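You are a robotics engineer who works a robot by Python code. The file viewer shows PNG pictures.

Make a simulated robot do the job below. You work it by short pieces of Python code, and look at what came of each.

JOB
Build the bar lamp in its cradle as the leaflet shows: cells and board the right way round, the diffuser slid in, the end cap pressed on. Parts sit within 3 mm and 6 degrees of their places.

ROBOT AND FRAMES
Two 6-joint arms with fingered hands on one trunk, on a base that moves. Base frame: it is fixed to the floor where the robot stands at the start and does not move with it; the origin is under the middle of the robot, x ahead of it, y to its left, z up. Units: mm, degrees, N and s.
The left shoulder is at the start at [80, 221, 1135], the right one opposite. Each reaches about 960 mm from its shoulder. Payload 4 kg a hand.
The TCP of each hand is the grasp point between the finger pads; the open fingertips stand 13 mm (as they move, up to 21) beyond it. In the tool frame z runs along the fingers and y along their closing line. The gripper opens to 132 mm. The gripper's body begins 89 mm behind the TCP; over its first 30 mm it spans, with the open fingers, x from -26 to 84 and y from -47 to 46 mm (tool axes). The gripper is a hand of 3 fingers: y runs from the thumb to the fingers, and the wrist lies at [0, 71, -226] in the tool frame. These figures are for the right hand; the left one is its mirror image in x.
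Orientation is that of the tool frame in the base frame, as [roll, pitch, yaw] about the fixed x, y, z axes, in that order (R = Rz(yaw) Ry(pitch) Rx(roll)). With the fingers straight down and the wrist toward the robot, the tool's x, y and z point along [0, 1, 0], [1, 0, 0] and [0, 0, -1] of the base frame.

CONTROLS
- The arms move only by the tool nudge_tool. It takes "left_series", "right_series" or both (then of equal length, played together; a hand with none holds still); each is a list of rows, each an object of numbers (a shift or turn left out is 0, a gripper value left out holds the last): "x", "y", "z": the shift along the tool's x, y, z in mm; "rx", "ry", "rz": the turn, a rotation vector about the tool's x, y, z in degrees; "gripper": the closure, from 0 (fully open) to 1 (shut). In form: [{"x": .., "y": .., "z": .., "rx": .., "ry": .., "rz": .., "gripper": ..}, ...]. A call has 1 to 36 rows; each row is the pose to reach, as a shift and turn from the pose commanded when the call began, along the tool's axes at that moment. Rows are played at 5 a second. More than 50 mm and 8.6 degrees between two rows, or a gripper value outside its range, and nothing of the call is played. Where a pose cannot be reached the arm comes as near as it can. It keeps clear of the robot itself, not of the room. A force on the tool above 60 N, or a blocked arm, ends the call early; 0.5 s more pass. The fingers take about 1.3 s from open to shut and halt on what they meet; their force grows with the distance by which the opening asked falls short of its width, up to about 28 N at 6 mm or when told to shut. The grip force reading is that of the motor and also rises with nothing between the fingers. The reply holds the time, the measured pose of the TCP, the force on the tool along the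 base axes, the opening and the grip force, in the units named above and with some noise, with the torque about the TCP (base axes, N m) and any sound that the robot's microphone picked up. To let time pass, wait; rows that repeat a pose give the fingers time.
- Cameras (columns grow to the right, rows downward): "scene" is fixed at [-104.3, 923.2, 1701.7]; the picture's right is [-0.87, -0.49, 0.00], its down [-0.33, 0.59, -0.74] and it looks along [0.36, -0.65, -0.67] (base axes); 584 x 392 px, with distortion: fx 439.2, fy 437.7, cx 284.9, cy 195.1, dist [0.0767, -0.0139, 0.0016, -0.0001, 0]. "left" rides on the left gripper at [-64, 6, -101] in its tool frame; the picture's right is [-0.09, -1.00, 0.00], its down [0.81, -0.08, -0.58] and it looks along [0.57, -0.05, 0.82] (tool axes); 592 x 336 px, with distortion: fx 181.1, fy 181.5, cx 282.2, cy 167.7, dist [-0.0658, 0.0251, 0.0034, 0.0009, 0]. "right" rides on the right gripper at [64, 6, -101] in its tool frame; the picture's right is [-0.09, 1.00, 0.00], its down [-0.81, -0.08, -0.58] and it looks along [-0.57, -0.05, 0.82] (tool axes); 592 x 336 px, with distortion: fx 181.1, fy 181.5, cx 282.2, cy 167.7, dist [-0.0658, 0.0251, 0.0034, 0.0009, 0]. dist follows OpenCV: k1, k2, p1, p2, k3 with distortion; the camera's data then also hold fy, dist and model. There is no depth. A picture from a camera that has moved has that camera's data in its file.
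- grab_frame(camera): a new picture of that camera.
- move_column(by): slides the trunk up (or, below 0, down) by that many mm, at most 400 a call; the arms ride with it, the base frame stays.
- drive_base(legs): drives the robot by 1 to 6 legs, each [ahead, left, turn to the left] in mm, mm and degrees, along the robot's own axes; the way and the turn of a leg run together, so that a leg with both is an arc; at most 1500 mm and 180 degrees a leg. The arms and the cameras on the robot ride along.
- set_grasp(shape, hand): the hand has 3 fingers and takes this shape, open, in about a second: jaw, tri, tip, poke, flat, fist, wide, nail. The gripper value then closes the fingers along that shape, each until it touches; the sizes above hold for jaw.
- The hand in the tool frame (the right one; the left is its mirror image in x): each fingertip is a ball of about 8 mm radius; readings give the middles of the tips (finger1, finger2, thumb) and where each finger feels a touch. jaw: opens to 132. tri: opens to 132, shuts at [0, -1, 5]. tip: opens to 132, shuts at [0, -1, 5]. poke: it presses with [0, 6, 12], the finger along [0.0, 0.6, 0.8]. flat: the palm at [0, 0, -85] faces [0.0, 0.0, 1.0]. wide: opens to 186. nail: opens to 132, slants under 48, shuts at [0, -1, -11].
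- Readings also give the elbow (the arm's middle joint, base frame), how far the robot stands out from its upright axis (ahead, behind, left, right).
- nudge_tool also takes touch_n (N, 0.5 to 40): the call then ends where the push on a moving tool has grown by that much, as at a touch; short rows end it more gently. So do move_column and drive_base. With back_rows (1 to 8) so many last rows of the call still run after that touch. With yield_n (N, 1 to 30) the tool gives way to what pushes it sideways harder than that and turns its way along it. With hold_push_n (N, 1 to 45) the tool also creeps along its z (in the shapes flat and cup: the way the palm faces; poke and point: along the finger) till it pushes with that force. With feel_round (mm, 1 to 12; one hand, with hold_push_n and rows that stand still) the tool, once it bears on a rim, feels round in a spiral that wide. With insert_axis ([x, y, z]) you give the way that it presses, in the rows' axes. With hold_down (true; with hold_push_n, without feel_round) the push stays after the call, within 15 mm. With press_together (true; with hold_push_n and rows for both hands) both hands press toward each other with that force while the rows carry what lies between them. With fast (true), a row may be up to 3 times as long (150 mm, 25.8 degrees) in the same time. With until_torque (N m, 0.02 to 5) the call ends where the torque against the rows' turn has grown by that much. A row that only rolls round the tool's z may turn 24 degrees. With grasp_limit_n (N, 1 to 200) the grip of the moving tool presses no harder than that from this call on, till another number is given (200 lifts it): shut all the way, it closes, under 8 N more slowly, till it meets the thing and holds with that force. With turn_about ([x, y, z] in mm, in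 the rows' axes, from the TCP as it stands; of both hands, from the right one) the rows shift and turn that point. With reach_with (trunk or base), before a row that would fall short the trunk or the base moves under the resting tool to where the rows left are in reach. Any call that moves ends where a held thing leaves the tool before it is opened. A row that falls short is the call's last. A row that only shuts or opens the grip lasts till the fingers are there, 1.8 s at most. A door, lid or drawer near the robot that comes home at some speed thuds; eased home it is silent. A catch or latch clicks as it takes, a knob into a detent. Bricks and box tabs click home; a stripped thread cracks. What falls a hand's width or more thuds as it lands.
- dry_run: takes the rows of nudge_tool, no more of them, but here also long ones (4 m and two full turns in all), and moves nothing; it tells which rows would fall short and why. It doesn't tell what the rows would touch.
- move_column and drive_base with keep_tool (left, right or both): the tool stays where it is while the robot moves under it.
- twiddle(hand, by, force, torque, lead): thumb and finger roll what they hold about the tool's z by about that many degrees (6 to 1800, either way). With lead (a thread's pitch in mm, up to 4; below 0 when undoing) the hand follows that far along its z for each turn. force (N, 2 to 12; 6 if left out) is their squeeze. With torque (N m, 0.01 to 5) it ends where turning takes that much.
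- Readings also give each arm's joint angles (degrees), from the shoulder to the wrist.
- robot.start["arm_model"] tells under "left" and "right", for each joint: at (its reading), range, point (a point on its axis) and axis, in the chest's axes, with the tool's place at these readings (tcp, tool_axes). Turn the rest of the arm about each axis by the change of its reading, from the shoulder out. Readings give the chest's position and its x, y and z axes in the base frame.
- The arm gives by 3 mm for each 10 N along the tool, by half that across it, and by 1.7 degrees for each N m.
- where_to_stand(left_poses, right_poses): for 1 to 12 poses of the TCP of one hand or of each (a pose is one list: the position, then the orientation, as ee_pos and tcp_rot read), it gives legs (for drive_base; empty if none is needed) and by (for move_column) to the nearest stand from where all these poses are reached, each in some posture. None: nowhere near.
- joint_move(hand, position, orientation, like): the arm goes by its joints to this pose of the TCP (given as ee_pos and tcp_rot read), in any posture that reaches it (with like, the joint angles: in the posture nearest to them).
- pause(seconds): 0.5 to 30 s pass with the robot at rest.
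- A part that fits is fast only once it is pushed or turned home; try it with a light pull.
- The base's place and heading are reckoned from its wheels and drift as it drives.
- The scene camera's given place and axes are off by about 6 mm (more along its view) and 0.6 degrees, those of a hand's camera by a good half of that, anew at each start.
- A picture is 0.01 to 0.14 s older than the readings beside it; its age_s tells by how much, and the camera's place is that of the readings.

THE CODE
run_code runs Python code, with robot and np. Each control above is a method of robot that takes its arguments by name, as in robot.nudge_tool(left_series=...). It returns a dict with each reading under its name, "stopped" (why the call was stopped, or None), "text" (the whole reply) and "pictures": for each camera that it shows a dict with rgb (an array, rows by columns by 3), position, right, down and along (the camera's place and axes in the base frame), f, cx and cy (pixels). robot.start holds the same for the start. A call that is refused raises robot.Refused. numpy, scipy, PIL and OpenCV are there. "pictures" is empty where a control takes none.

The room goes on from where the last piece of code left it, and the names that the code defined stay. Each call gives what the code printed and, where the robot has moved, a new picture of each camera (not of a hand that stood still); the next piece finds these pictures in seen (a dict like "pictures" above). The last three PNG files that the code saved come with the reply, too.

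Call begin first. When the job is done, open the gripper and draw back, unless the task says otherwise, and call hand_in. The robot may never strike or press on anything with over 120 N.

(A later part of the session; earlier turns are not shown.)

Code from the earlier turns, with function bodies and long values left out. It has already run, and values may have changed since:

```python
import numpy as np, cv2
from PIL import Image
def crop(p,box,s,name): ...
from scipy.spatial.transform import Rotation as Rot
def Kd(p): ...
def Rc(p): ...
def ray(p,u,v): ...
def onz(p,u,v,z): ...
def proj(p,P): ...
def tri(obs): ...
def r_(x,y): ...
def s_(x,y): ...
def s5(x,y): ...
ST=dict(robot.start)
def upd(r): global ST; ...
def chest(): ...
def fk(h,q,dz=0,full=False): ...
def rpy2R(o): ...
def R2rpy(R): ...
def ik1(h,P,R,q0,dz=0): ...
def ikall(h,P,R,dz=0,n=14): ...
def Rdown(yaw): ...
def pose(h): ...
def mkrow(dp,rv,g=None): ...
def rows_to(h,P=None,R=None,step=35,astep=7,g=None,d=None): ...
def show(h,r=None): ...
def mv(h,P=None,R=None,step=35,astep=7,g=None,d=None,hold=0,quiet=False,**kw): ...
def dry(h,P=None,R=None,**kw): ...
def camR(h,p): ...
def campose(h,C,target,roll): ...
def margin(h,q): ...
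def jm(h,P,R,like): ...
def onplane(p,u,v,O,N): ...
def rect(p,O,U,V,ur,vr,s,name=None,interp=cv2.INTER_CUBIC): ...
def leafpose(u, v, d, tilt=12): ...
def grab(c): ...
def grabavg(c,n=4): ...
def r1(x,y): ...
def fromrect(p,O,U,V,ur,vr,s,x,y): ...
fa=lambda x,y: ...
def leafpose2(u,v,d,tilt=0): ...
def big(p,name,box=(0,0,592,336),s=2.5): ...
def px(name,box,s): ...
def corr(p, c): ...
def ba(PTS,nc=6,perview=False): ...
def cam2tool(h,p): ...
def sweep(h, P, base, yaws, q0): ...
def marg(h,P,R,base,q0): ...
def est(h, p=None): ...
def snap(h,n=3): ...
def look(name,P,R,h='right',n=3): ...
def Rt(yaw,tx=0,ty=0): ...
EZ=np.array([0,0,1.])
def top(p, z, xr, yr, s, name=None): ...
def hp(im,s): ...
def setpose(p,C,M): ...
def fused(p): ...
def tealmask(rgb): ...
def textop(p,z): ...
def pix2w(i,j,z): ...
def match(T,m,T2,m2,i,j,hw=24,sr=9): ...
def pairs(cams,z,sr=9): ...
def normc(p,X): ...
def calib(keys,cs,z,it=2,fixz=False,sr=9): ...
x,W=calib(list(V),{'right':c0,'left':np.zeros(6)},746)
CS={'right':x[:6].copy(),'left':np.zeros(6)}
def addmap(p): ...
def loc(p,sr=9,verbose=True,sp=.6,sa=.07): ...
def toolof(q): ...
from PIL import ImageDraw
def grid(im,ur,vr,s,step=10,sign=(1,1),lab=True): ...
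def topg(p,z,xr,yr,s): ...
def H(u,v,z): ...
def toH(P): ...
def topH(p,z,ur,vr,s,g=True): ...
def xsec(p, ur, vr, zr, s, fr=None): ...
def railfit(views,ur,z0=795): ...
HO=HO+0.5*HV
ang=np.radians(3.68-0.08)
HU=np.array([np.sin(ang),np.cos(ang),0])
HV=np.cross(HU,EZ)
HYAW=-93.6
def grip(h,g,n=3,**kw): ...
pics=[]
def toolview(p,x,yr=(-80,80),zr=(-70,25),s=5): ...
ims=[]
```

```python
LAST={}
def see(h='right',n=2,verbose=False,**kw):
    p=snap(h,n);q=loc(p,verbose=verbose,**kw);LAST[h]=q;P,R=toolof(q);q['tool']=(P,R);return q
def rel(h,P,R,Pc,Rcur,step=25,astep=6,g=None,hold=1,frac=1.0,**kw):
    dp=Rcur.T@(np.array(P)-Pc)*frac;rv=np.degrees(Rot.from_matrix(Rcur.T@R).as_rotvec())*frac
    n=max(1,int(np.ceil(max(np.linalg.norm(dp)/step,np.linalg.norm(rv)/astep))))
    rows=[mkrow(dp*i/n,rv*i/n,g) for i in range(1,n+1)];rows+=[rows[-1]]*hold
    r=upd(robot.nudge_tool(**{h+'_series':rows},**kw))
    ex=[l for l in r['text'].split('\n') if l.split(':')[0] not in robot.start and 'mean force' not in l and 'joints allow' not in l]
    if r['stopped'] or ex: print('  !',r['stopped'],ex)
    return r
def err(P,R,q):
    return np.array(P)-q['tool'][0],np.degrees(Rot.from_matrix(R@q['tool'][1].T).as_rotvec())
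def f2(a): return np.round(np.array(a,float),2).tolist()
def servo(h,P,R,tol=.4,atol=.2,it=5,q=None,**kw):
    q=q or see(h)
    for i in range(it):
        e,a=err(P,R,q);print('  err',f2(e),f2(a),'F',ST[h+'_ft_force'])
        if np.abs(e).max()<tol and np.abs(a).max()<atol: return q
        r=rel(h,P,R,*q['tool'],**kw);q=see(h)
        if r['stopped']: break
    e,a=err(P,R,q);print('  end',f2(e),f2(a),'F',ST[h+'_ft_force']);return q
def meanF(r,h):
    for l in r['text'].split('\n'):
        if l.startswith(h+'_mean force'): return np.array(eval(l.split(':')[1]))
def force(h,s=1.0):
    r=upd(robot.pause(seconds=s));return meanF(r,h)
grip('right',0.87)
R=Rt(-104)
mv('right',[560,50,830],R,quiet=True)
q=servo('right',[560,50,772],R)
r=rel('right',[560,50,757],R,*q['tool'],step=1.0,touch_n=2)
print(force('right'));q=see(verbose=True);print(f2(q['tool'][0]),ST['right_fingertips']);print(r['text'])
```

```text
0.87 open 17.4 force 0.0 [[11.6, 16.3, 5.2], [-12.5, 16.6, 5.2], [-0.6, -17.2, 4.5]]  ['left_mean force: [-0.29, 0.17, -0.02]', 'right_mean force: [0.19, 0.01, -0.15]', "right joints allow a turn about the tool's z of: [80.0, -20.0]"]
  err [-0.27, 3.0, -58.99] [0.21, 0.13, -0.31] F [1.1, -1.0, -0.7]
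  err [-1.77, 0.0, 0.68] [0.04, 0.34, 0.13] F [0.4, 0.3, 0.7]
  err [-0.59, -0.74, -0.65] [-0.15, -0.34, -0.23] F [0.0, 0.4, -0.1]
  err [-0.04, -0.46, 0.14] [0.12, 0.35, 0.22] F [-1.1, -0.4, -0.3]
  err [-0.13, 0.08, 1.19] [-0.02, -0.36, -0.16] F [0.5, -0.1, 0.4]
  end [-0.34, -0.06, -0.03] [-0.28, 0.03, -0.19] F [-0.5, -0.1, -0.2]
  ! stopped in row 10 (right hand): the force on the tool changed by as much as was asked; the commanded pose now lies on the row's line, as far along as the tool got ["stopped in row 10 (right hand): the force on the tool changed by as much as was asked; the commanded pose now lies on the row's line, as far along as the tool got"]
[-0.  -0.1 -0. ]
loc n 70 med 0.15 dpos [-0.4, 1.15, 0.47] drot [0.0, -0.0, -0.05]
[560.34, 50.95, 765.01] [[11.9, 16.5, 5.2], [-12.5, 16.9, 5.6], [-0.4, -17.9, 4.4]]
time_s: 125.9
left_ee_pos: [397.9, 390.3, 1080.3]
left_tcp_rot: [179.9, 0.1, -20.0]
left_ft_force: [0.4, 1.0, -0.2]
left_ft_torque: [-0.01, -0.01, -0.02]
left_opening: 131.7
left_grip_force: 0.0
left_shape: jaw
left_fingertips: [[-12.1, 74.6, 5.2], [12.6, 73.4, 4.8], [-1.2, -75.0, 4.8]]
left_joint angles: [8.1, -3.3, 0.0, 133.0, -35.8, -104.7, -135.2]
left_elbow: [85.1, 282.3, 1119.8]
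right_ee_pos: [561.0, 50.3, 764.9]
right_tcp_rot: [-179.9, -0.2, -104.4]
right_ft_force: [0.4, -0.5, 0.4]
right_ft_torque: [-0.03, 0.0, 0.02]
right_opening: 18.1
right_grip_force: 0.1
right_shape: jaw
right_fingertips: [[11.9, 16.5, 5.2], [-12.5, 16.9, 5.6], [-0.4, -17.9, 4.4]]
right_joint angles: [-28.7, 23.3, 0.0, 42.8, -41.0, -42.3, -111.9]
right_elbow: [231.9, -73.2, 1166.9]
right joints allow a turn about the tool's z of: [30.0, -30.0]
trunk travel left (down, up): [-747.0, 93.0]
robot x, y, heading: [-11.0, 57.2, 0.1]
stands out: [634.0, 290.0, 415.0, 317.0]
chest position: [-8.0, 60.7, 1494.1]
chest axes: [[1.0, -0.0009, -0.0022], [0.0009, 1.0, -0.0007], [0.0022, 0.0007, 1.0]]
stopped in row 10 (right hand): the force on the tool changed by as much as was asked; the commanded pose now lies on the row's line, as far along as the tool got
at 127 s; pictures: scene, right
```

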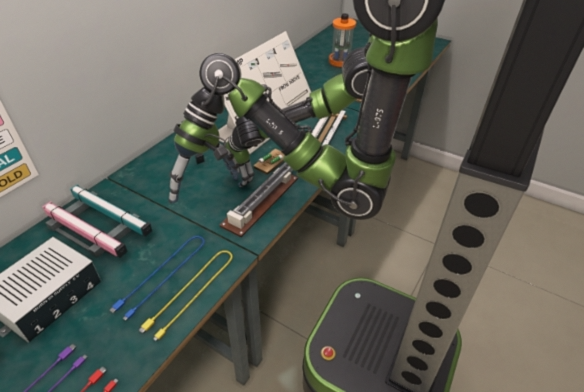

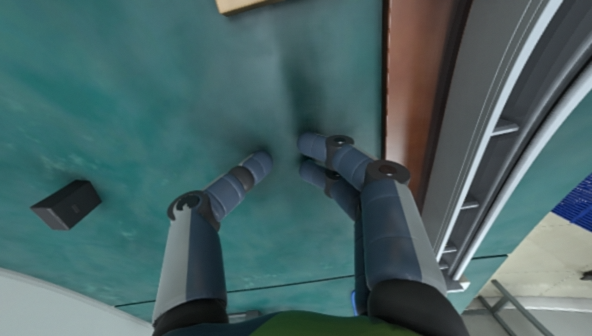

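```python
def step(h,d,rv=(0,0,0),n=1,hold=3,g=None,**kw):
    R=pose(h)[1];dp=R.T@np.array(d,float);rr=R.T@np.array(rv,float)
    rows=[mkrow(dp*i/n,rr*i/n,g) for i in range(1,n+1)];rows+=[rows[-1]]*hold
    r=upd(robot.nudge_tool(**{h+'_series':rows},**kw))
    ex=[l for l in r['text'].split('\n') if l.split(':')[0] not in robot.start and 'mean force' not in l and 'joints allow' not in l]
    if r['stopped'] or ex: print('  !',r['stopped'],ex)
    return r
for i in range(8):
    r=step('right',[0,0,-0.6]);F=force('right',0.8);q=see()
    print(f2(q['tool'][0]),f2(F),ST['right_fingertips'])
    if F[2]>2.5: break
step('right',[0,0,60],n=4);
```

```text
! None ['right_touch: [-, [-12.7, 15.1, 13.6], [-2.1, -18.7, 14.1]]']
[559.94, 50.89, 765.12] [0.19, 0.45, 2.03] [[11.9, 16.5, 5.2], [-12.5, 16.9, 5.6], [-0.4, -17.2, 5.4]]
  ! None ['right_touch: [-, -, [-1.2, -18.9, 14.4]]']
[559.79, 50.91, 764.88] [0.13, 0.32, 2.79] [[11.9, 16.5, 5.2], [-12.5, 16.9, 5.6], [0.1, -18.4, 4.0]]
at 132 s; pictures: scene, right
```

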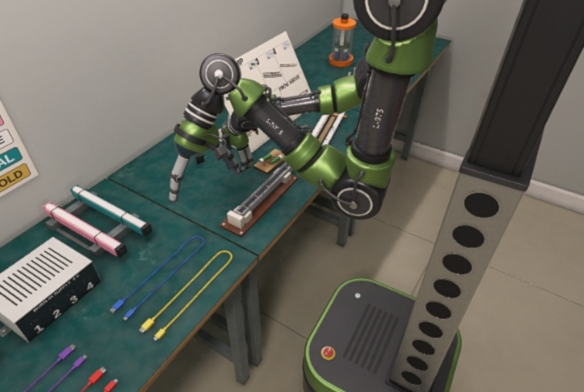

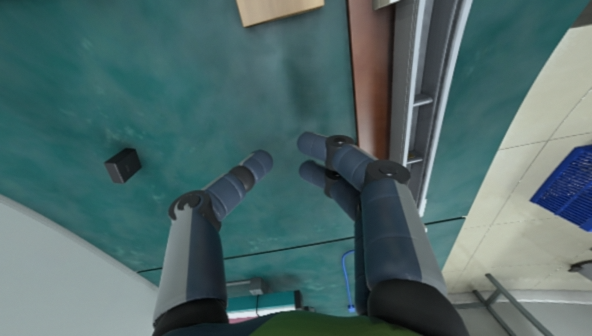

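```python
TIPB=15.7
def cellfit(q,guess,ang,z=769,half=34):
    # returns centre, direction angle (deg from +y toward +x), from green/white mask
    U=np.array([np.sin(np.radians(ang)),np.cos(np.radians(ang)),0]);Vv=np.cross(U,EZ);O=np.array([guess[0],guess[1],z])
    im=rect(q,O,-U,Vv,(-half,half),(-14,14),10)
    return grid(im,(-half,half),(-14,14),10,5,(-1,1))
A_c=np.array([507.6,-93.5]);A_a=13.8;B_c=np.array([542.4,-82.3]);B_a=14.6
grip('right',0.75)
RA=Rt(-90-A_a,3)
mv('right',[505,-70,830],RA,quiet=True);q1=see(verbose=True)
mv('right',[505,-93,812],RA,quiet=True);q2=see(verbose=True)
Image.fromarray(np.vstack([np.hstack([cellfit(q,A_c,A_a),cellfit(q,B_c,B_a)]) for q in (q1,q2,W['r1'],W['r10'])])).save('a.png')
```

```text
0.75 open 32.5 force 0.1 [[11.8, 23.5, 4.8], [-12.0, 24.8, 4.9], [0.9, -26.5, 4.1]]  ['left_mean force: [0.04, -0.15, 0.18]', 'right_mean force: [0.19, 0.13, -0.01]', "right joints allow a turn about the tool's z of: [70.0, -30.0]"]
loc n 104 med 0.15 dpos [0.37, 0.45, 0.38] drot [-0.07, -0.09, 0.02]
loc n 75 med 0.18 dpos [-0.22, 0.78, 0.32] drot [-0.02, -0.0, -0.03]
at 135 s; pictures: scene, right, a.png
```

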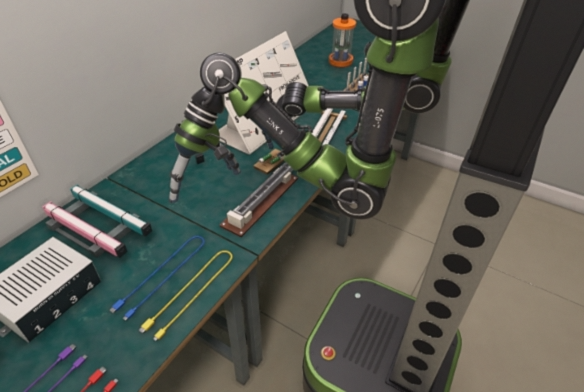

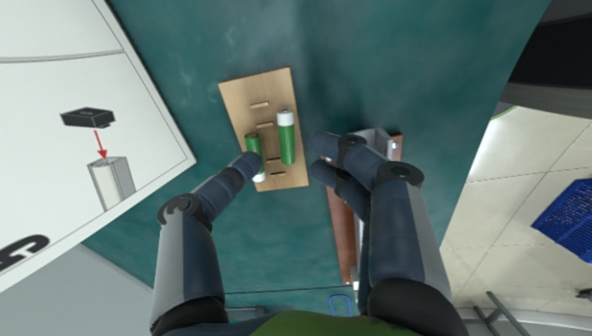

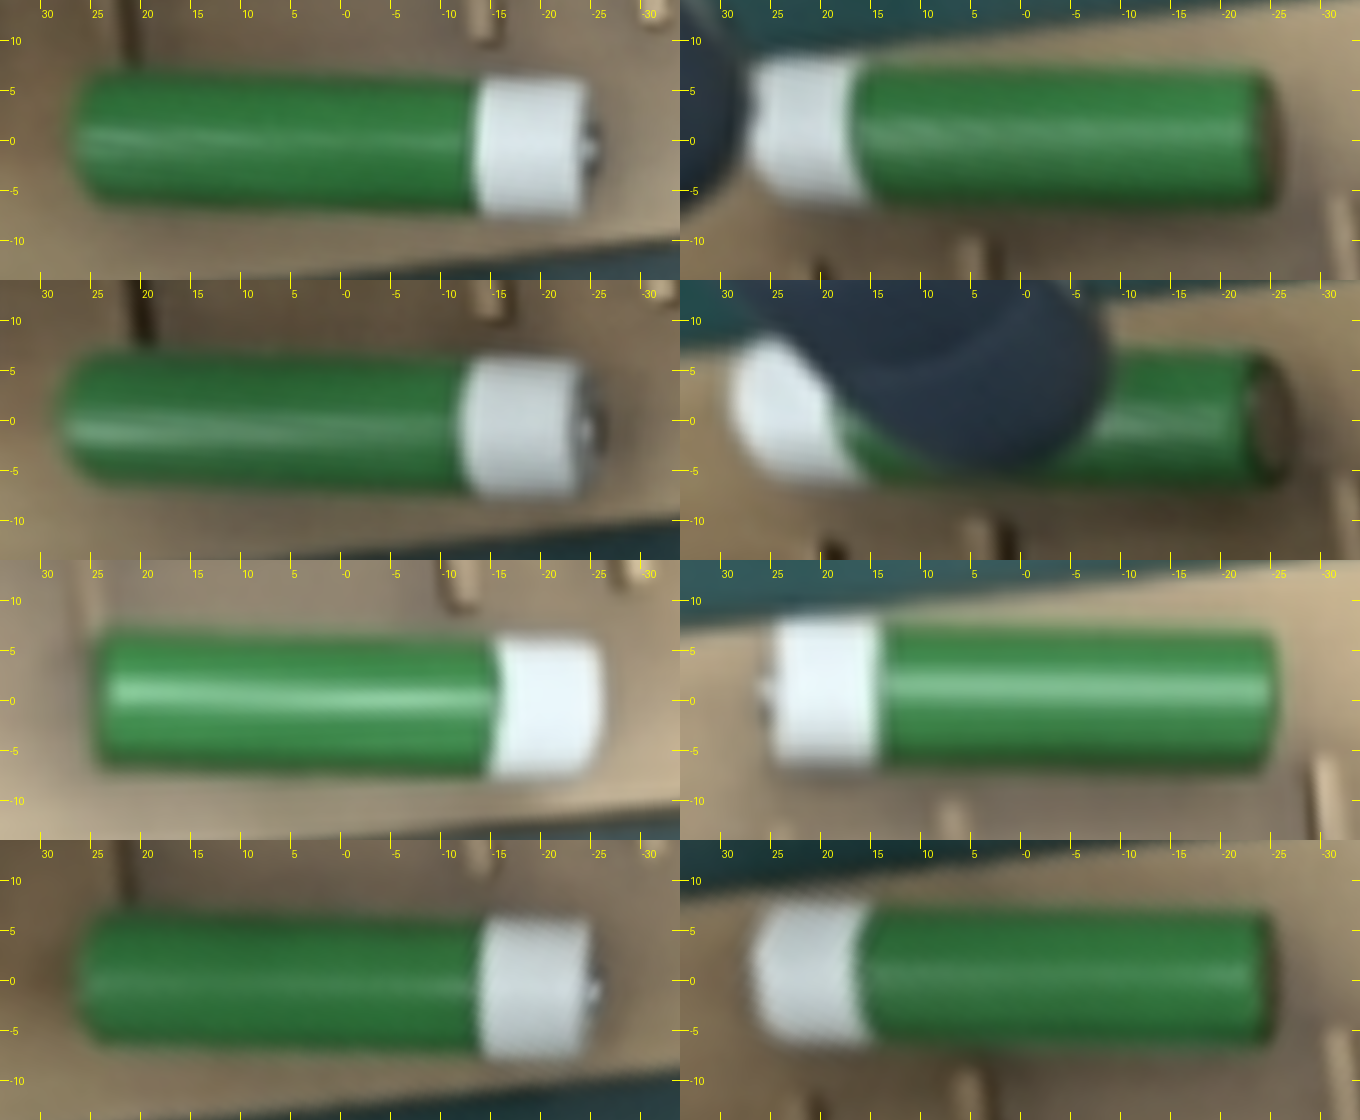

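```python
def UV(a): U=np.array([np.sin(np.radians(a)),np.cos(np.radians(a)),0]);return U,np.cross(U,EZ)
U,Vv=UV(A_a);A3d=np.r_[A_c,769]-0.8*U-0.1*Vv;A_a=15.0
U,Vv=UV(B_a);B3d=np.r_[B_c,769]+0.6*U+0.5*Vv;B_a=15.4
U,Vv=UV(A_a);RA=Rt(-90-A_a,3)
grip('right',0.875)
PA=A3d-2.2*Vv;PA[2]=779.3
q=servo('right',PA+[0,0,17],RA,atol=.35)
q=servo('right',PA+[0,0,8],RA,atol=.35,q=q,step=4)
crop(q,(200,60,400,230),6,'a.png')
```

```text
0.875 open 16.9 force 0.1 [[11.9, 16.3, 5.1], [-11.6, 16.1, 4.7], [-0.3, -16.4, 4.2]]  ['left_mean force: [-0.15, 0.08, 0.18]', 'right_mean force: [-0.02, 0.11, -0.13]', "right joints allow a turn about the tool's z of: [330.0, -10.0]"]
  err [-1.27, 1.84, -16.23] [-0.02, 0.18, -1.28] F [0.5, -0.3, -0.1]
  err [0.27, -0.93, 0.15] [0.07, 0.14, -0.26] F [0.6, 0.3, 0.0]
  err [0.05, -1.23, 0.72] [0.11, 0.16, 0.16] F [-0.7, 0.0, -1.0]
  err [-0.83, 0.31, 0.23] [0.02, 0.03, -0.17] F [0.5, 0.0, -0.4]
  err [1.29, -0.66, -0.36] [0.14, 0.04, 0.17] F [0.1, -0.4, -0.3]
  end [-0.02, -0.1, -0.24] [-0.28, -0.32, -0.25] F [0.8, -0.7, -0.5]
  err [-0.02, -0.1, -9.24] [-0.28, -0.32, -0.25] F [0.8, -0.7, -0.5]
  err [-0.89, 0.5, 1.13] [0.12, -0.12, 0.17] F [0.3, -0.4, -1.1]
  err [0.64, 0.7, 0.68] [0.16, -0.12, 0.21] F [-0.6, 0.2, -0.9]
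  err [0.25, -0.32, -0.82] [-0.09, 0.23, -0.33] F [-0.5, 0.3, 0.9]
  err [0.41, -0.24, 0.64] [-0.03, 0.21, 0.16] F [0.1, -0.3, -0.4]
  end [-0.26, -0.2, 0.5] [0.18, -0.29, -0.33] F [-0.8, 0.4, 0.1]
at 143 s; pictures: scene, right, a.png
```

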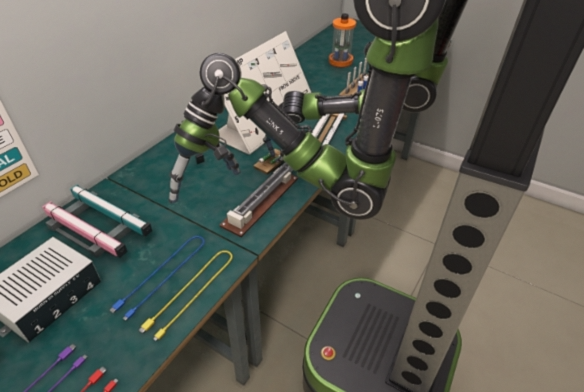

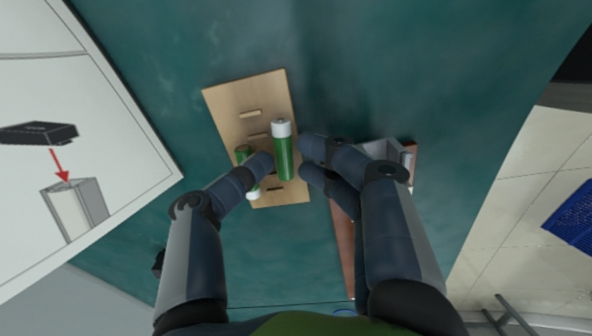

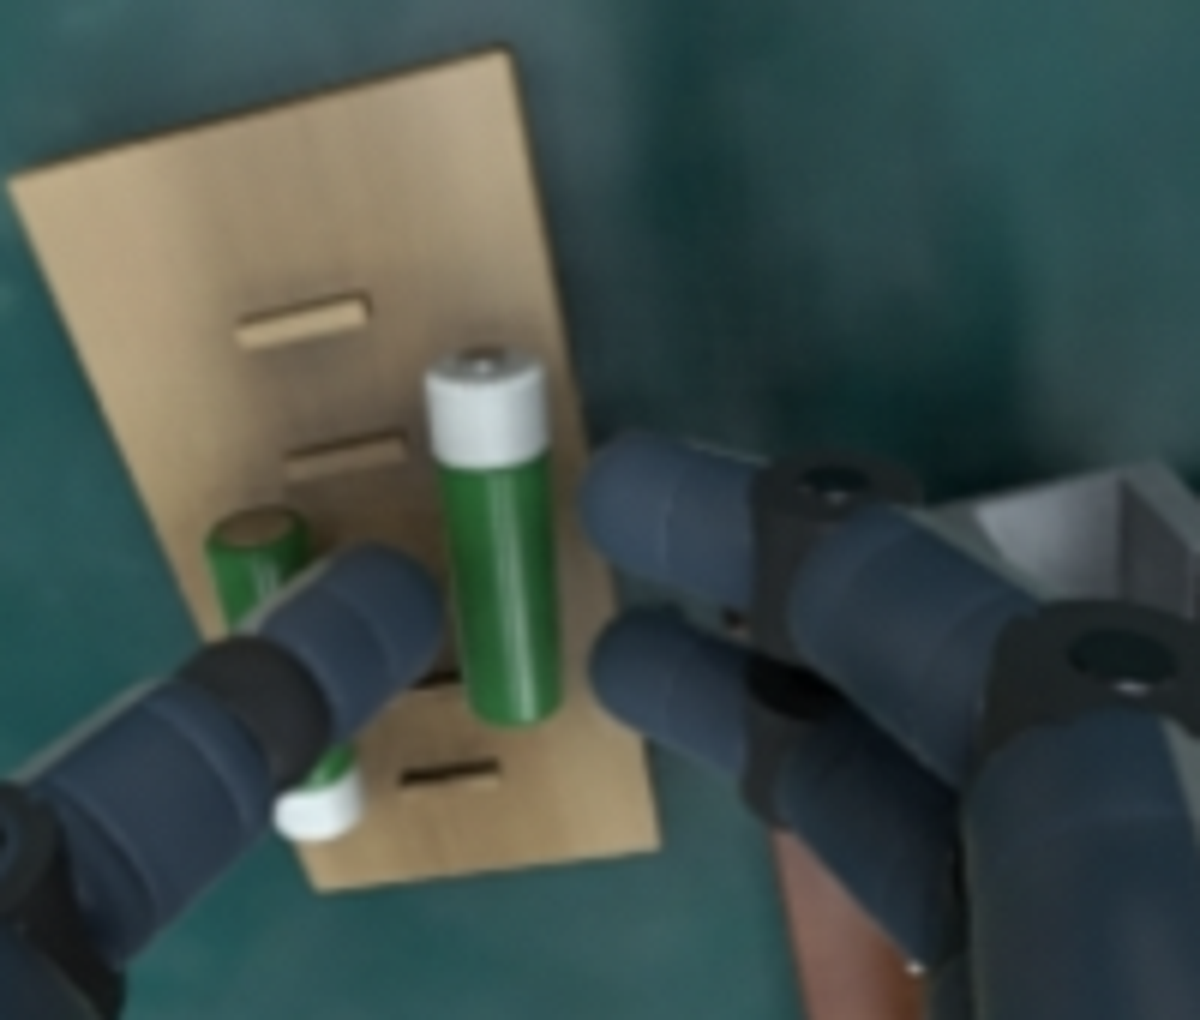

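```python
rel('right',PA+[0,0,3.5],q['tool'][1],*q['tool'],step=1.0);q=see();print(f2(err(PA,RA,q)[0]),force('right',0.6))
c1=q
rel('right',PA,q['tool'][1],*q['tool'],step=0.7);q=see();print(f2(err(PA,RA,q)[0]),force('right',0.6))
def crops(qs,box,s,name,gamma=1.0):
    im=np.hstack([np.array(Image.fromarray(p['rgb']).crop(box).resize((int((box[2]-box[0])*s),int((box[3]-box[1])*s)),Image.BICUBIC)) for p in qs])
    Image.fromarray(np.clip(255*(im/255.)**gamma,0,255).astype(np.uint8)).save(name)
crops([c1,q],(220,90,350,220),6,'a.png')
```

```text
[0.04, 0.7, -5.42] [ 0.1  0.2 -0.2]
[-0.04, -1.11, 0.5] [ 0.3 -0.2 -0.2]
at 148 s; pictures: scene, right, a.png
```

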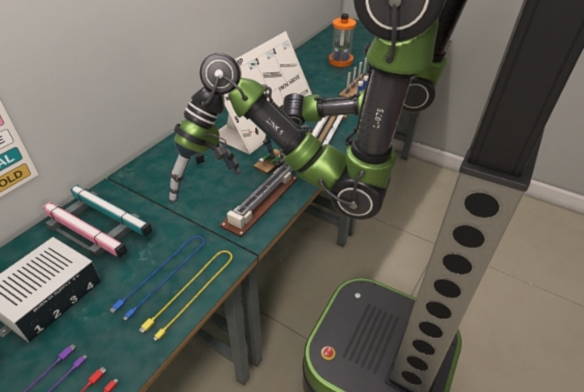

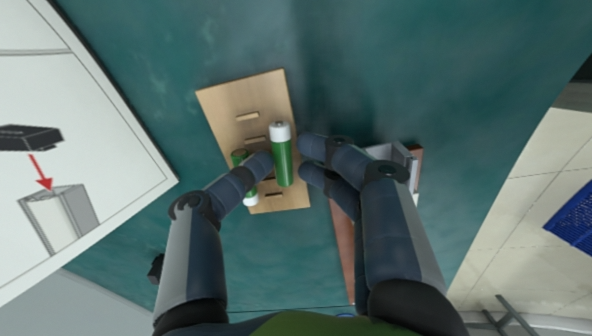

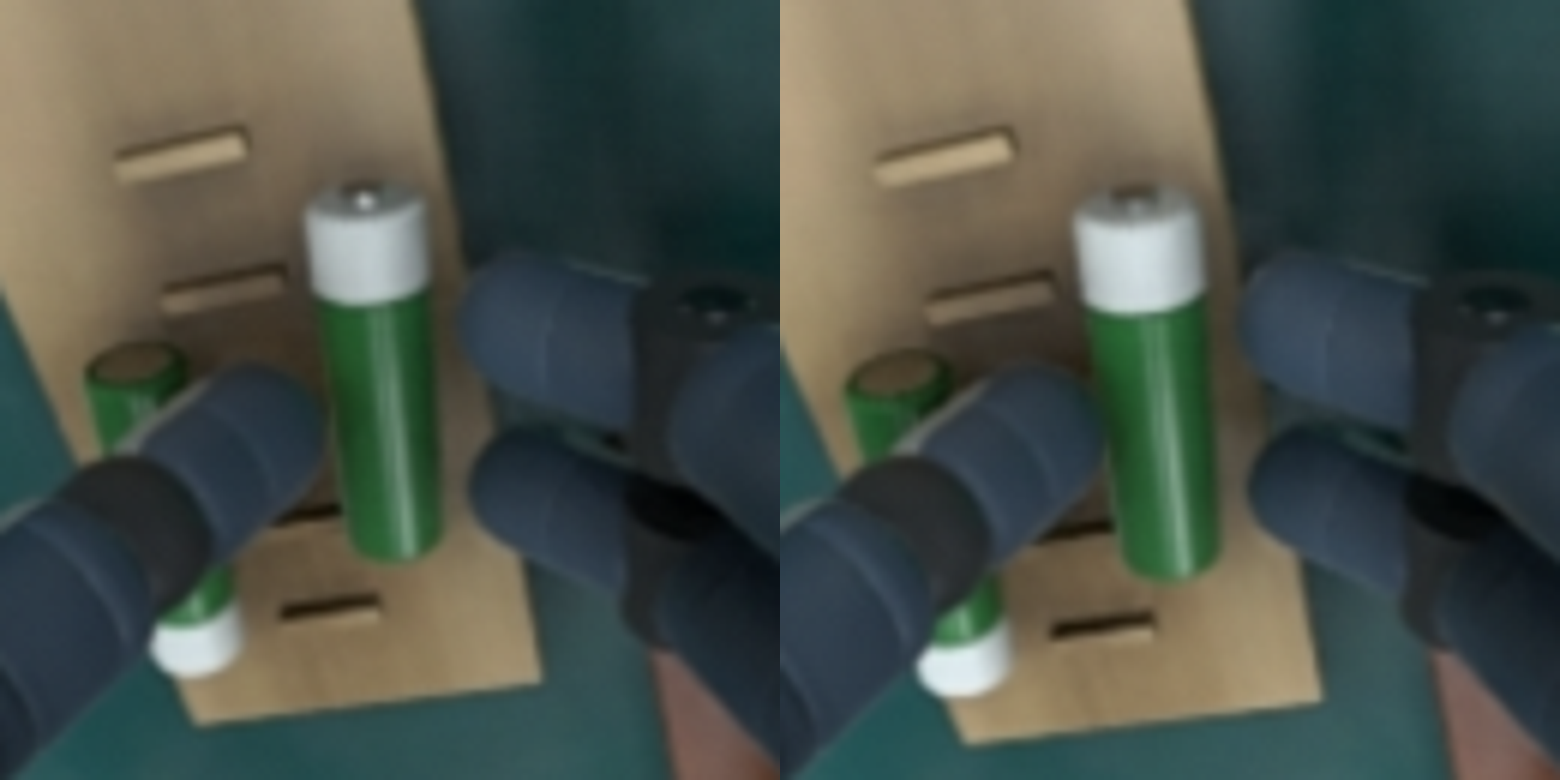

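```python
grip('right',1.0,n=6,grasp_limit_n=6)
c1=see();print(f2(c1['tool'][0]),force('right',.6))
step('right',[0,0,10],n=4);c2=see();show('right')
crops([c1,c2],(220,90,350,220),6,'a.png')
```

```text
1.0 open 9.1 force 6.2 [[11.9, 11.4, 4.9], [-11.9, 11.8, 5.1], [0.1, -11.5, 3.9]]  ['left_mean force: [-0.14, 0.1, 0.03]', 'right_mean force: [-0.06, -0.07, 0.52]', 'right_touch: [[12.3, 5.7, 7.1], [-10.1, 6.3, 7.3], [0.0, -6.0, 6.1]]', "right joints allow a turn about the tool's z of: [330.0, -20.0]"]
[505.14, -92.55, 778.75] [-0.4 -0.   0.1]
  ! None ['right_touch: [[12.3, 5.7, 7.1], [-10.7, 5.3, 6.6], [-0.3, -6.7, 7.5]]']
right pos [504.4, -91.5, 789.1] rot [-177.3, -0.3, -104.8] F [0.1, -0.5, 0.7] T [0.04, 0.03, -0.02] open 9.1 grip 6.5 q [-14.3, 0.5, 0.0, 77.6, -29.2, -43.0, -135.7]
at 152 s; pictures: scene, right, a.png
```

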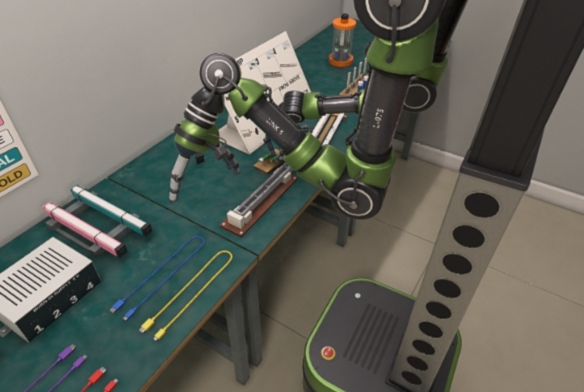

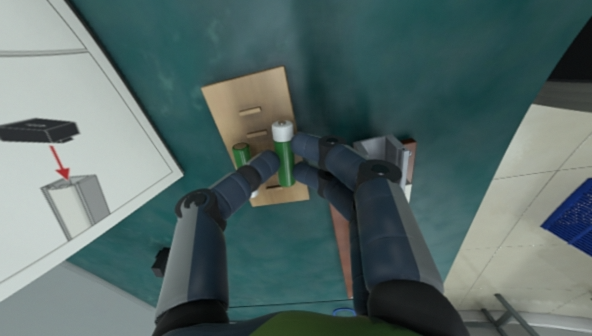

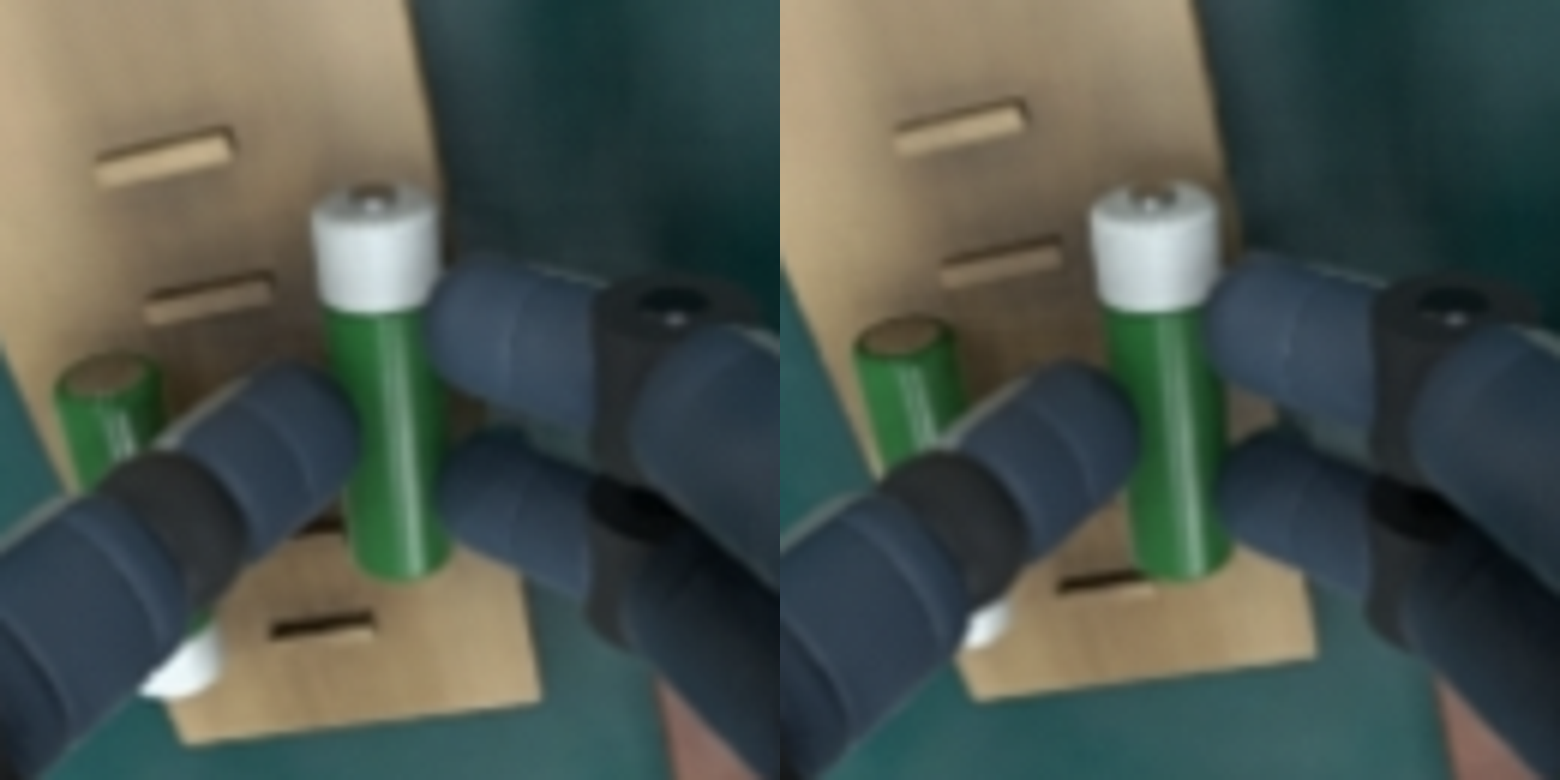

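```python
def extra(r): return [l for l in r['text'].split('\n') if l.split(':')[0] not in robot.start and 'mean force' not in l and 'joints allow' not in l and '_touch' not in l]
def rel(h,P,R,Pc,Rcur,step=25,astep=6,g=None,hold=1,frac=1.0,**kw):
    dp=Rcur.T@(np.array(P)-Pc)*frac;rv=np.degrees(Rot.from_matrix(Rcur.T@R).as_rotvec())*frac
    n=max(1,int(np.ceil(max(np.linalg.norm(dp)/step,np.linalg.norm(rv)/astep))))
    rows=[mkrow(dp*i/n,rv*i/n,g) for i in range(1,n+1)];rows+=[rows[-1]]*hold
    r=upd(robot.nudge_tool(**{h+'_series':rows},**kw))
    if r['stopped'] or extra(r): print('  !',extra(r))
    return r
def step(h,d,rv=(0,0,0),n=1,hold=3,g=None,**kw):
    R=pose(h)[1];dp=R.T@np.array(d,float);rr=R.T@np.array(rv,float)
    rows=[mkrow(dp*i/n,rr*i/n,g) for i in range(1,n+1)];rows+=[rows[-1]]*hold
    r=upd(robot.nudge_tool(**{h+'_series':rows},**kw))
    if r['stopped'] or extra(r): print('  !',extra(r))
    return r
def touch(r,h='right'): return [l for l in r['text'].split('\n') if l.startswith(h+'_touch')]
cellT=c1['tool'][1].T@(A3d-c1['tool'][0]);print(cellT);cellT[1]=0.1
RH=Rt(HYAW)
print(ik1('right',H(222,0,812),RH,ST['right_joint angles']))
step('right',[0,0,55],n=4)
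Pb=H(221.7,0,0)-RH@cellT;Pb[2]=812
mv('right',Pb+[0,0,28],RH,step=20,quiet=True)
q=servo('right',Pb+[0,0,8],RH,tol=.7,atol=.4)
crop(q,(200,60,400,260),5,'a.png')
```

```text
[ 1.1 -2.1  9.9]
(array([ -44. ,   11. ,    0. ,   69.1,  -34.9,  -55.9, -118.7]), np.float64(4.053591419542803e-13))
  err [-1.38, -3.94, -21.54] [-0.03, 0.32, 0.02] F [0.9, 0.0, 0.0]
  err [-1.37, 0.26, 0.14] [-0.31, -0.5, -0.05] F [-0.1, -1.0, -0.7]
  err [0.79, 0.35, -0.38] [0.0, 0.16, 0.01] F [0.3, -0.2, -0.4]
  err [0.34, 0.96, 0.5] [-0.02, 0.19, -0.03] F [-0.5, -0.9, -0.7]
  err [0.4, 0.91, 0.48] [0.0, 0.2, -0.0] F [0.8, 0.1, -0.5]
  end [-0.03, -0.43, -0.1] [0.26, -0.37, 0.01] F [0.4, 1.1, -1.4]
at 159 s; pictures: scene, right, a.png
```

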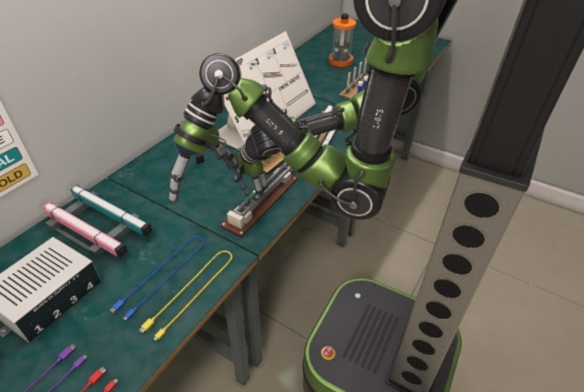

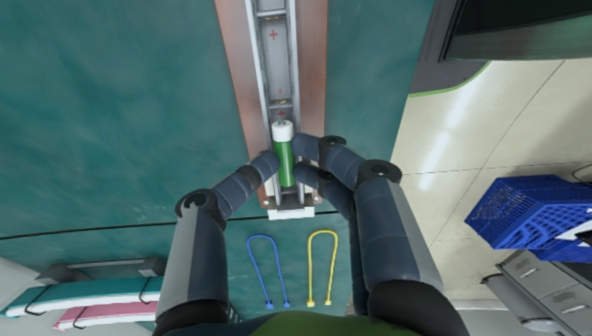

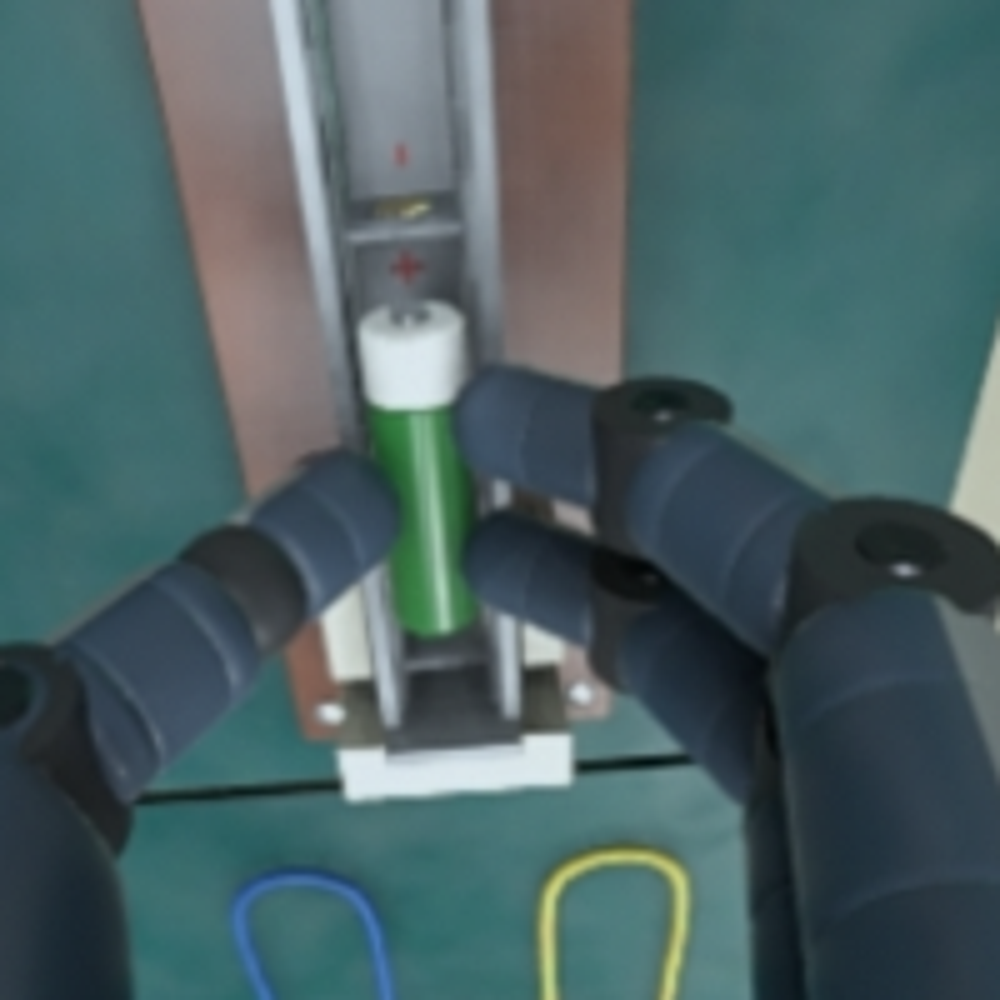

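```python
Pb[2]=811.3
q=servo('right',Pb,RH,tol=.6,atol=.45,q=q,step=2)
print(force('right'))
zc=q['tool'][0][2]-9.9
Image.fromarray(np.vstack([topH(q,zc,(125,270),(-18,18),10),topH(q,786,(125,270),(-18,18),10),topH(q,794.6,(125,270),(-18,18),10)])).save('a.png')
```

```text
err [-0.03, -0.43, -8.8] [0.26, -0.37, 0.01] F [0.4, 1.1, -1.4]
  err [0.15, 1.05, -0.3] [-0.0, -0.04, -0.03] F [0.2, 0.3, -0.8]
  err [1.0, -0.21, -0.44] [0.06, 0.02, -0.03] F [0.8, 0.0, 0.9]
  err [-0.1, -0.05, 1.42] [0.1, -0.04, -0.05] F [-0.2, 0.4, -0.6]
  err [-0.48, -0.13, 0.12] [-0.11, 0.38, 0.4] F [0.5, 0.2, -0.4]
[ 0.1  0.2 -0. ]
at 163 s; pictures: scene, right, a.png
```

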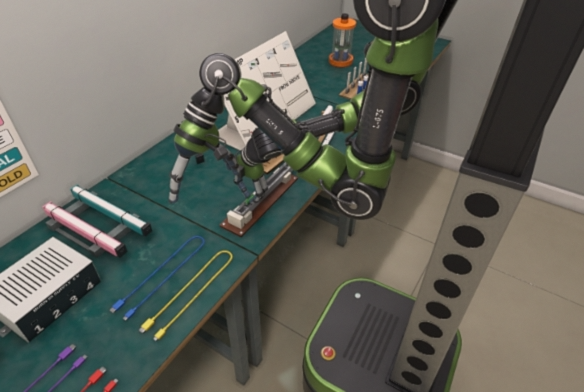

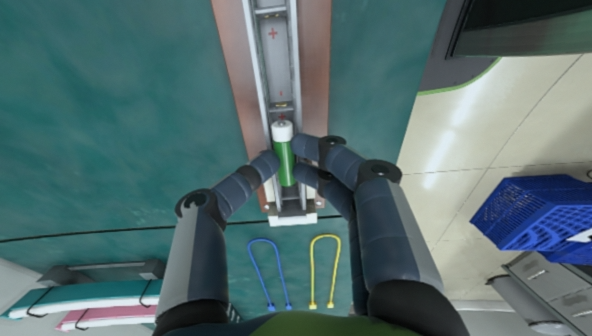

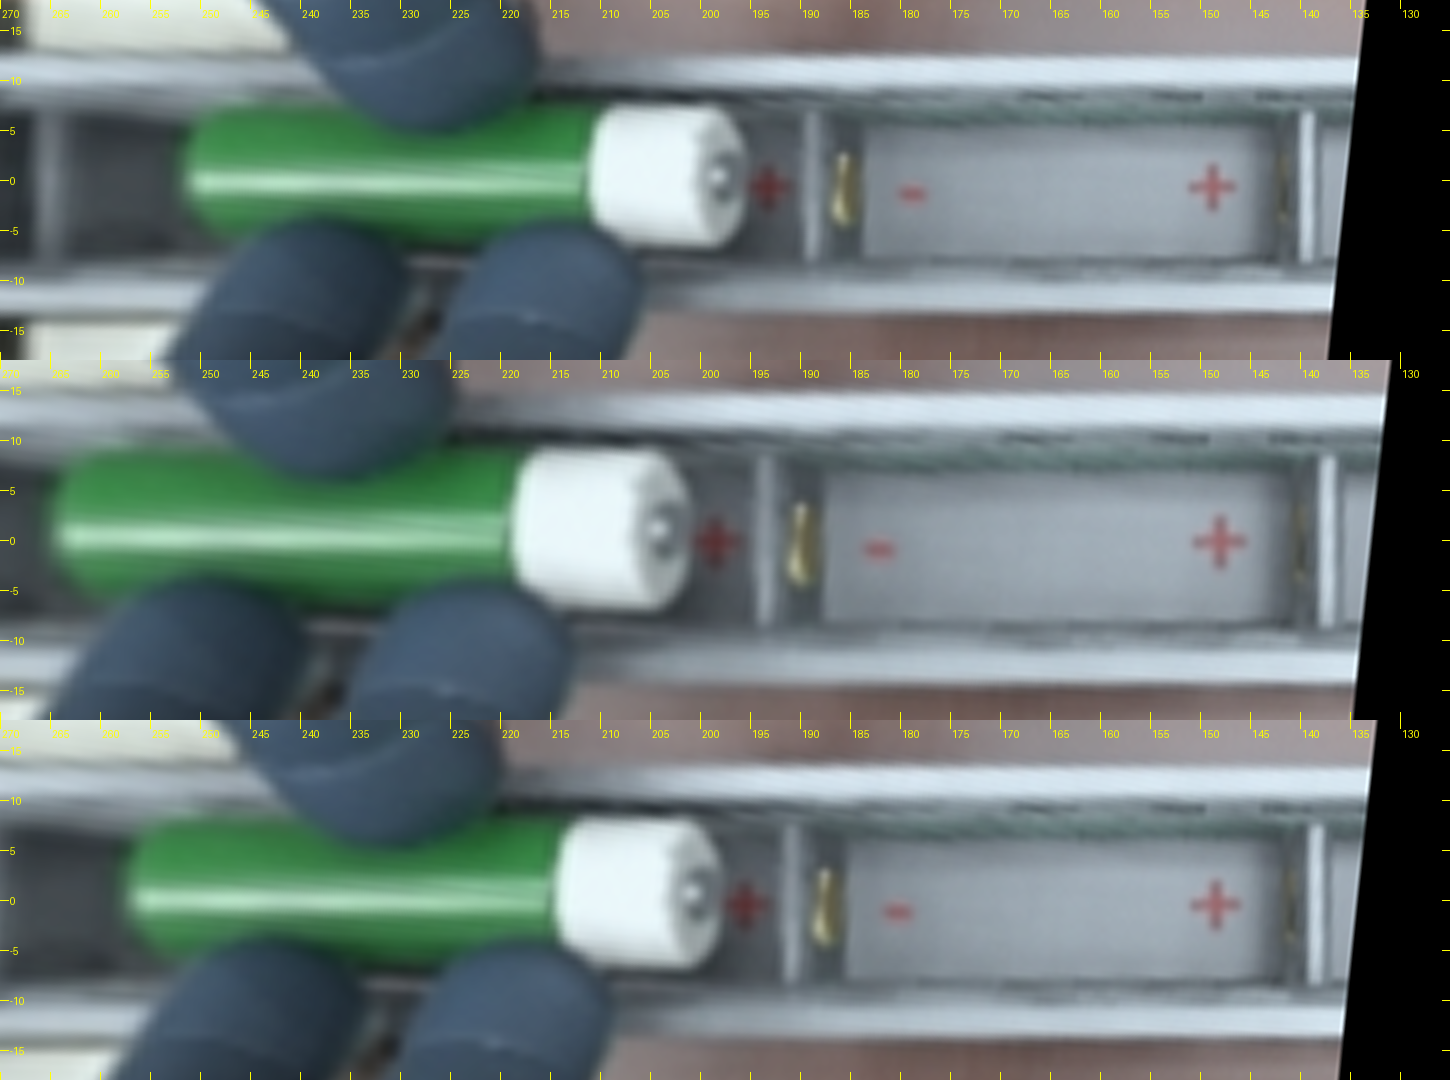

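```python
r=upd(robot.nudge_tool(right_series=[{'gripper':g} for g in (0.93,0.915,0.9,0.885,0.87,0.86,0.86,0.86)]));print(extra(r),touch(r),ST['right_opening'])
q=see()
step('right',[0,0,25],n=2);grip('right',0.6);step('right',HU*35,n=2);q2=see()
Image.fromarray(np.vstack([topH(q,777,(125,270),(-18,18),10),topH(q2,777,(125,270),(-18,18),10),topH(q2,786,(125,270),(-18,18),10)])).save('a.png')
```

```text
[] [] 18.6
0.6 open 52.3 force 0.0 [[12.0, 34.2, 5.1], [-11.9, 34.1, 4.6], [-0.2, -35.1, 4.3]]  ['left_mean force: [-0.13, -0.1, -0.06]', 'right_mean force: [-0.01, 0.08, 0.12]', "right joints allow a turn about the tool's z of: [310.0, -30.0]"]
at 168 s; pictures: scene, right, a.png
```

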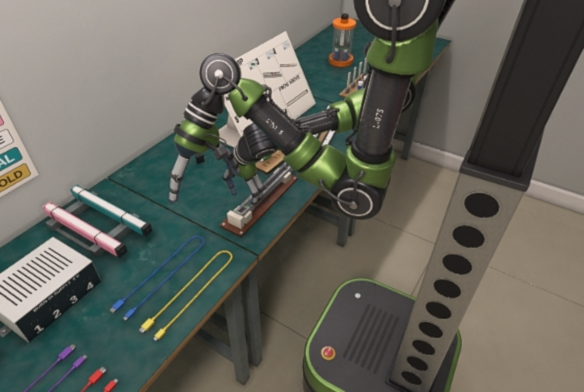

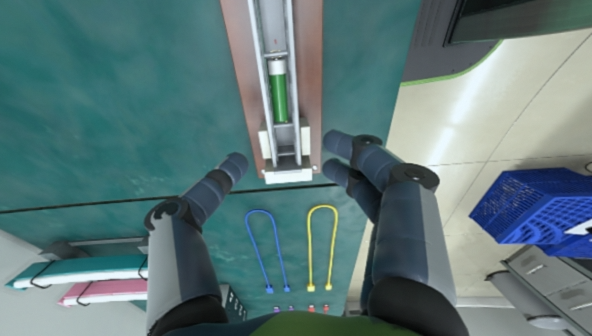

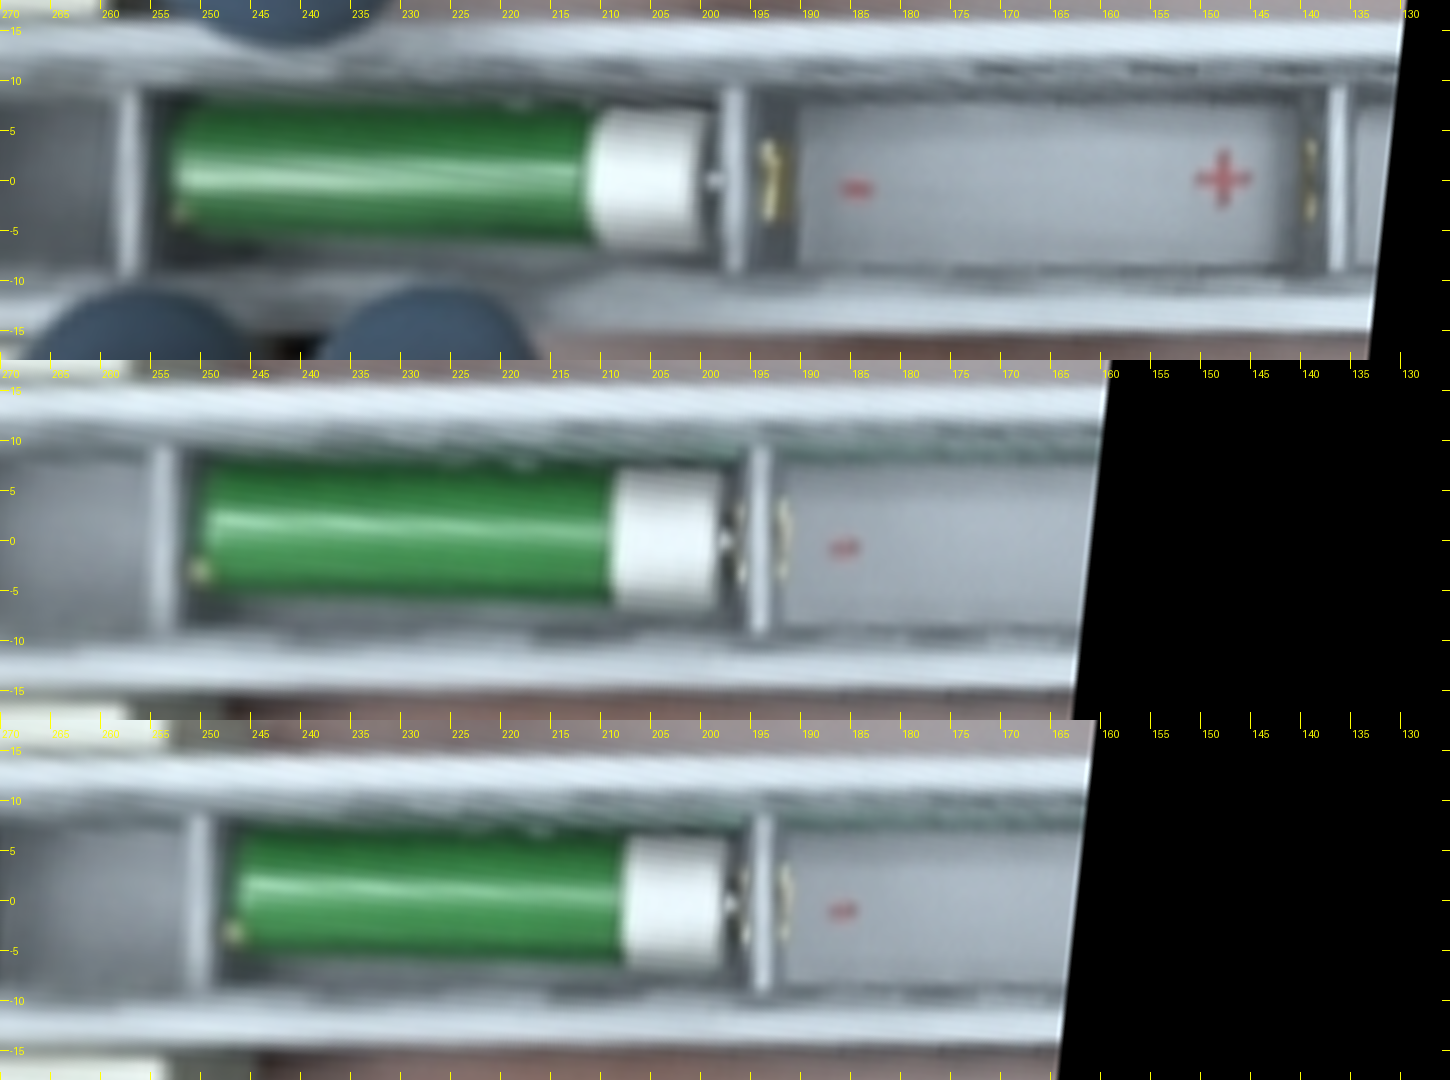

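```python
c,_=chest();print(c)
U,Vv=UV(B_a)
RB=Rt(-270-B_a);PB=B3d-3.0*U;PB[2]=778.8
for tx in (0,3,-3):
  print(tx,[(z,marg('right',PB,Rt(-270-B_a,tx),(c[0],c[1],z),[0,35,0,45,0,-105,0])[0]) for z in range(1380,1481,10)])
print(marg('right',PB,RB,(c[0],c[1],1440),[0,35,0,45,0,-105,0]))
```

```text
[  -7.5   60.6 1493.5]
0 [(1380, -1), (1390, -1), (1400, -1), (1410, -1), (1420, -1), (1430, 1), (1440, 4), (1450, 7), (1460, 10), (1470, 14), (1480, 10)]
3 [(1380, -1), (1390, -1), (1400, -1), (1410, -1), (1420, -1), (1430, 2), (1440, 5), (1450, 8), (1460, 14), (1470, -1), (1480, -1)]
-3 [(1380, -1), (1390, -1), (1400, -1), (1410, -1), (1420, 0), (1430, 2), (1440, 4), (1450, 6), (1460, 9), (1470, 12), (1480, 15)]
(4, array([  -6.1,   31.1,    0. ,   42.2,   14.6, -110.7,   22. ]))
at 168 s; pictures: none, as the robot has not moved
```

```python
def jpath(h,qt,run=True,step=30,astep=6,verbose=True,g=None):
    q0=np.array(ST[h+'_joint angles'],float);qt=np.array(qt,float)
    ts=np.linspace(0,1,201);T=[fk(h,q0+(qt-q0)*t) for t in ts]
    cost=np.r_[0,np.cumsum([max(np.linalg.norm(b[0]-a[0])/step,np.degrees(Rot.from_matrix(a[1].T@b[1]).magnitude())/astep) for a,b in zip(T,T[1:])])]
    n=int(np.ceil(cost[-1]));idx=[int(np.argmin(np.abs(cost-cost[-1]*i/n))) for i in range(n+1)]
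    if verbose:
        print('n',n,'path',[T[i][0].round().tolist() for i in idx[::max(1,n//7)]])
    if not run: return T
    k=0
    while k<n:
        m=min(n,k+24);P0,R0_=T[idx[k]];R0_=Rot.from_matrix(R0_).as_matrix()
        rows=[mkrow(R0_.T@(T[i][0]-P0),np.degrees(Rot.from_matrix(R0_.T@T[i][1]).as_rotvec()),g) for i in idx[k+1:m+1]]
        r=upd(robot.nudge_tool(**{h+'_series':rows}));k=m
        if r['stopped'] or extra(r): print('  !',extra(r));break
    show(h)
mv('right',[480,-20,860],Rt(-110),quiet=True)
upd(robot.move_column(by=60));print(ST['chest position'])
dzc=ST['chest position'][2]-1470
qt,e=ik1('right',PB+[0,0,25+dzc],RB,[0,35,0,45,0,-105,0]);print(qt,e)
T=jpath('right',qt,run=False)
```

```text
[-8.3, 60.8, 1553.6]
[  -6.1   32.     0.    39.8   14.4 -109.2   21.5] 4.1457262471507265e-13
n 32 path [[481.0, -16.0, 919.0], [487.0, 6.0, 903.0], [502.0, 21.0, 894.0], [522.0, 27.0, 889.0], [543.0, 20.0, 885.0], [560.0, 3.0, 880.0], [567.0, -24.0, 877.0], [561.0, -55.0, 878.0], [542.0, -85.0, 887.0]]
at 171 s; pictures: scene, right, left
```

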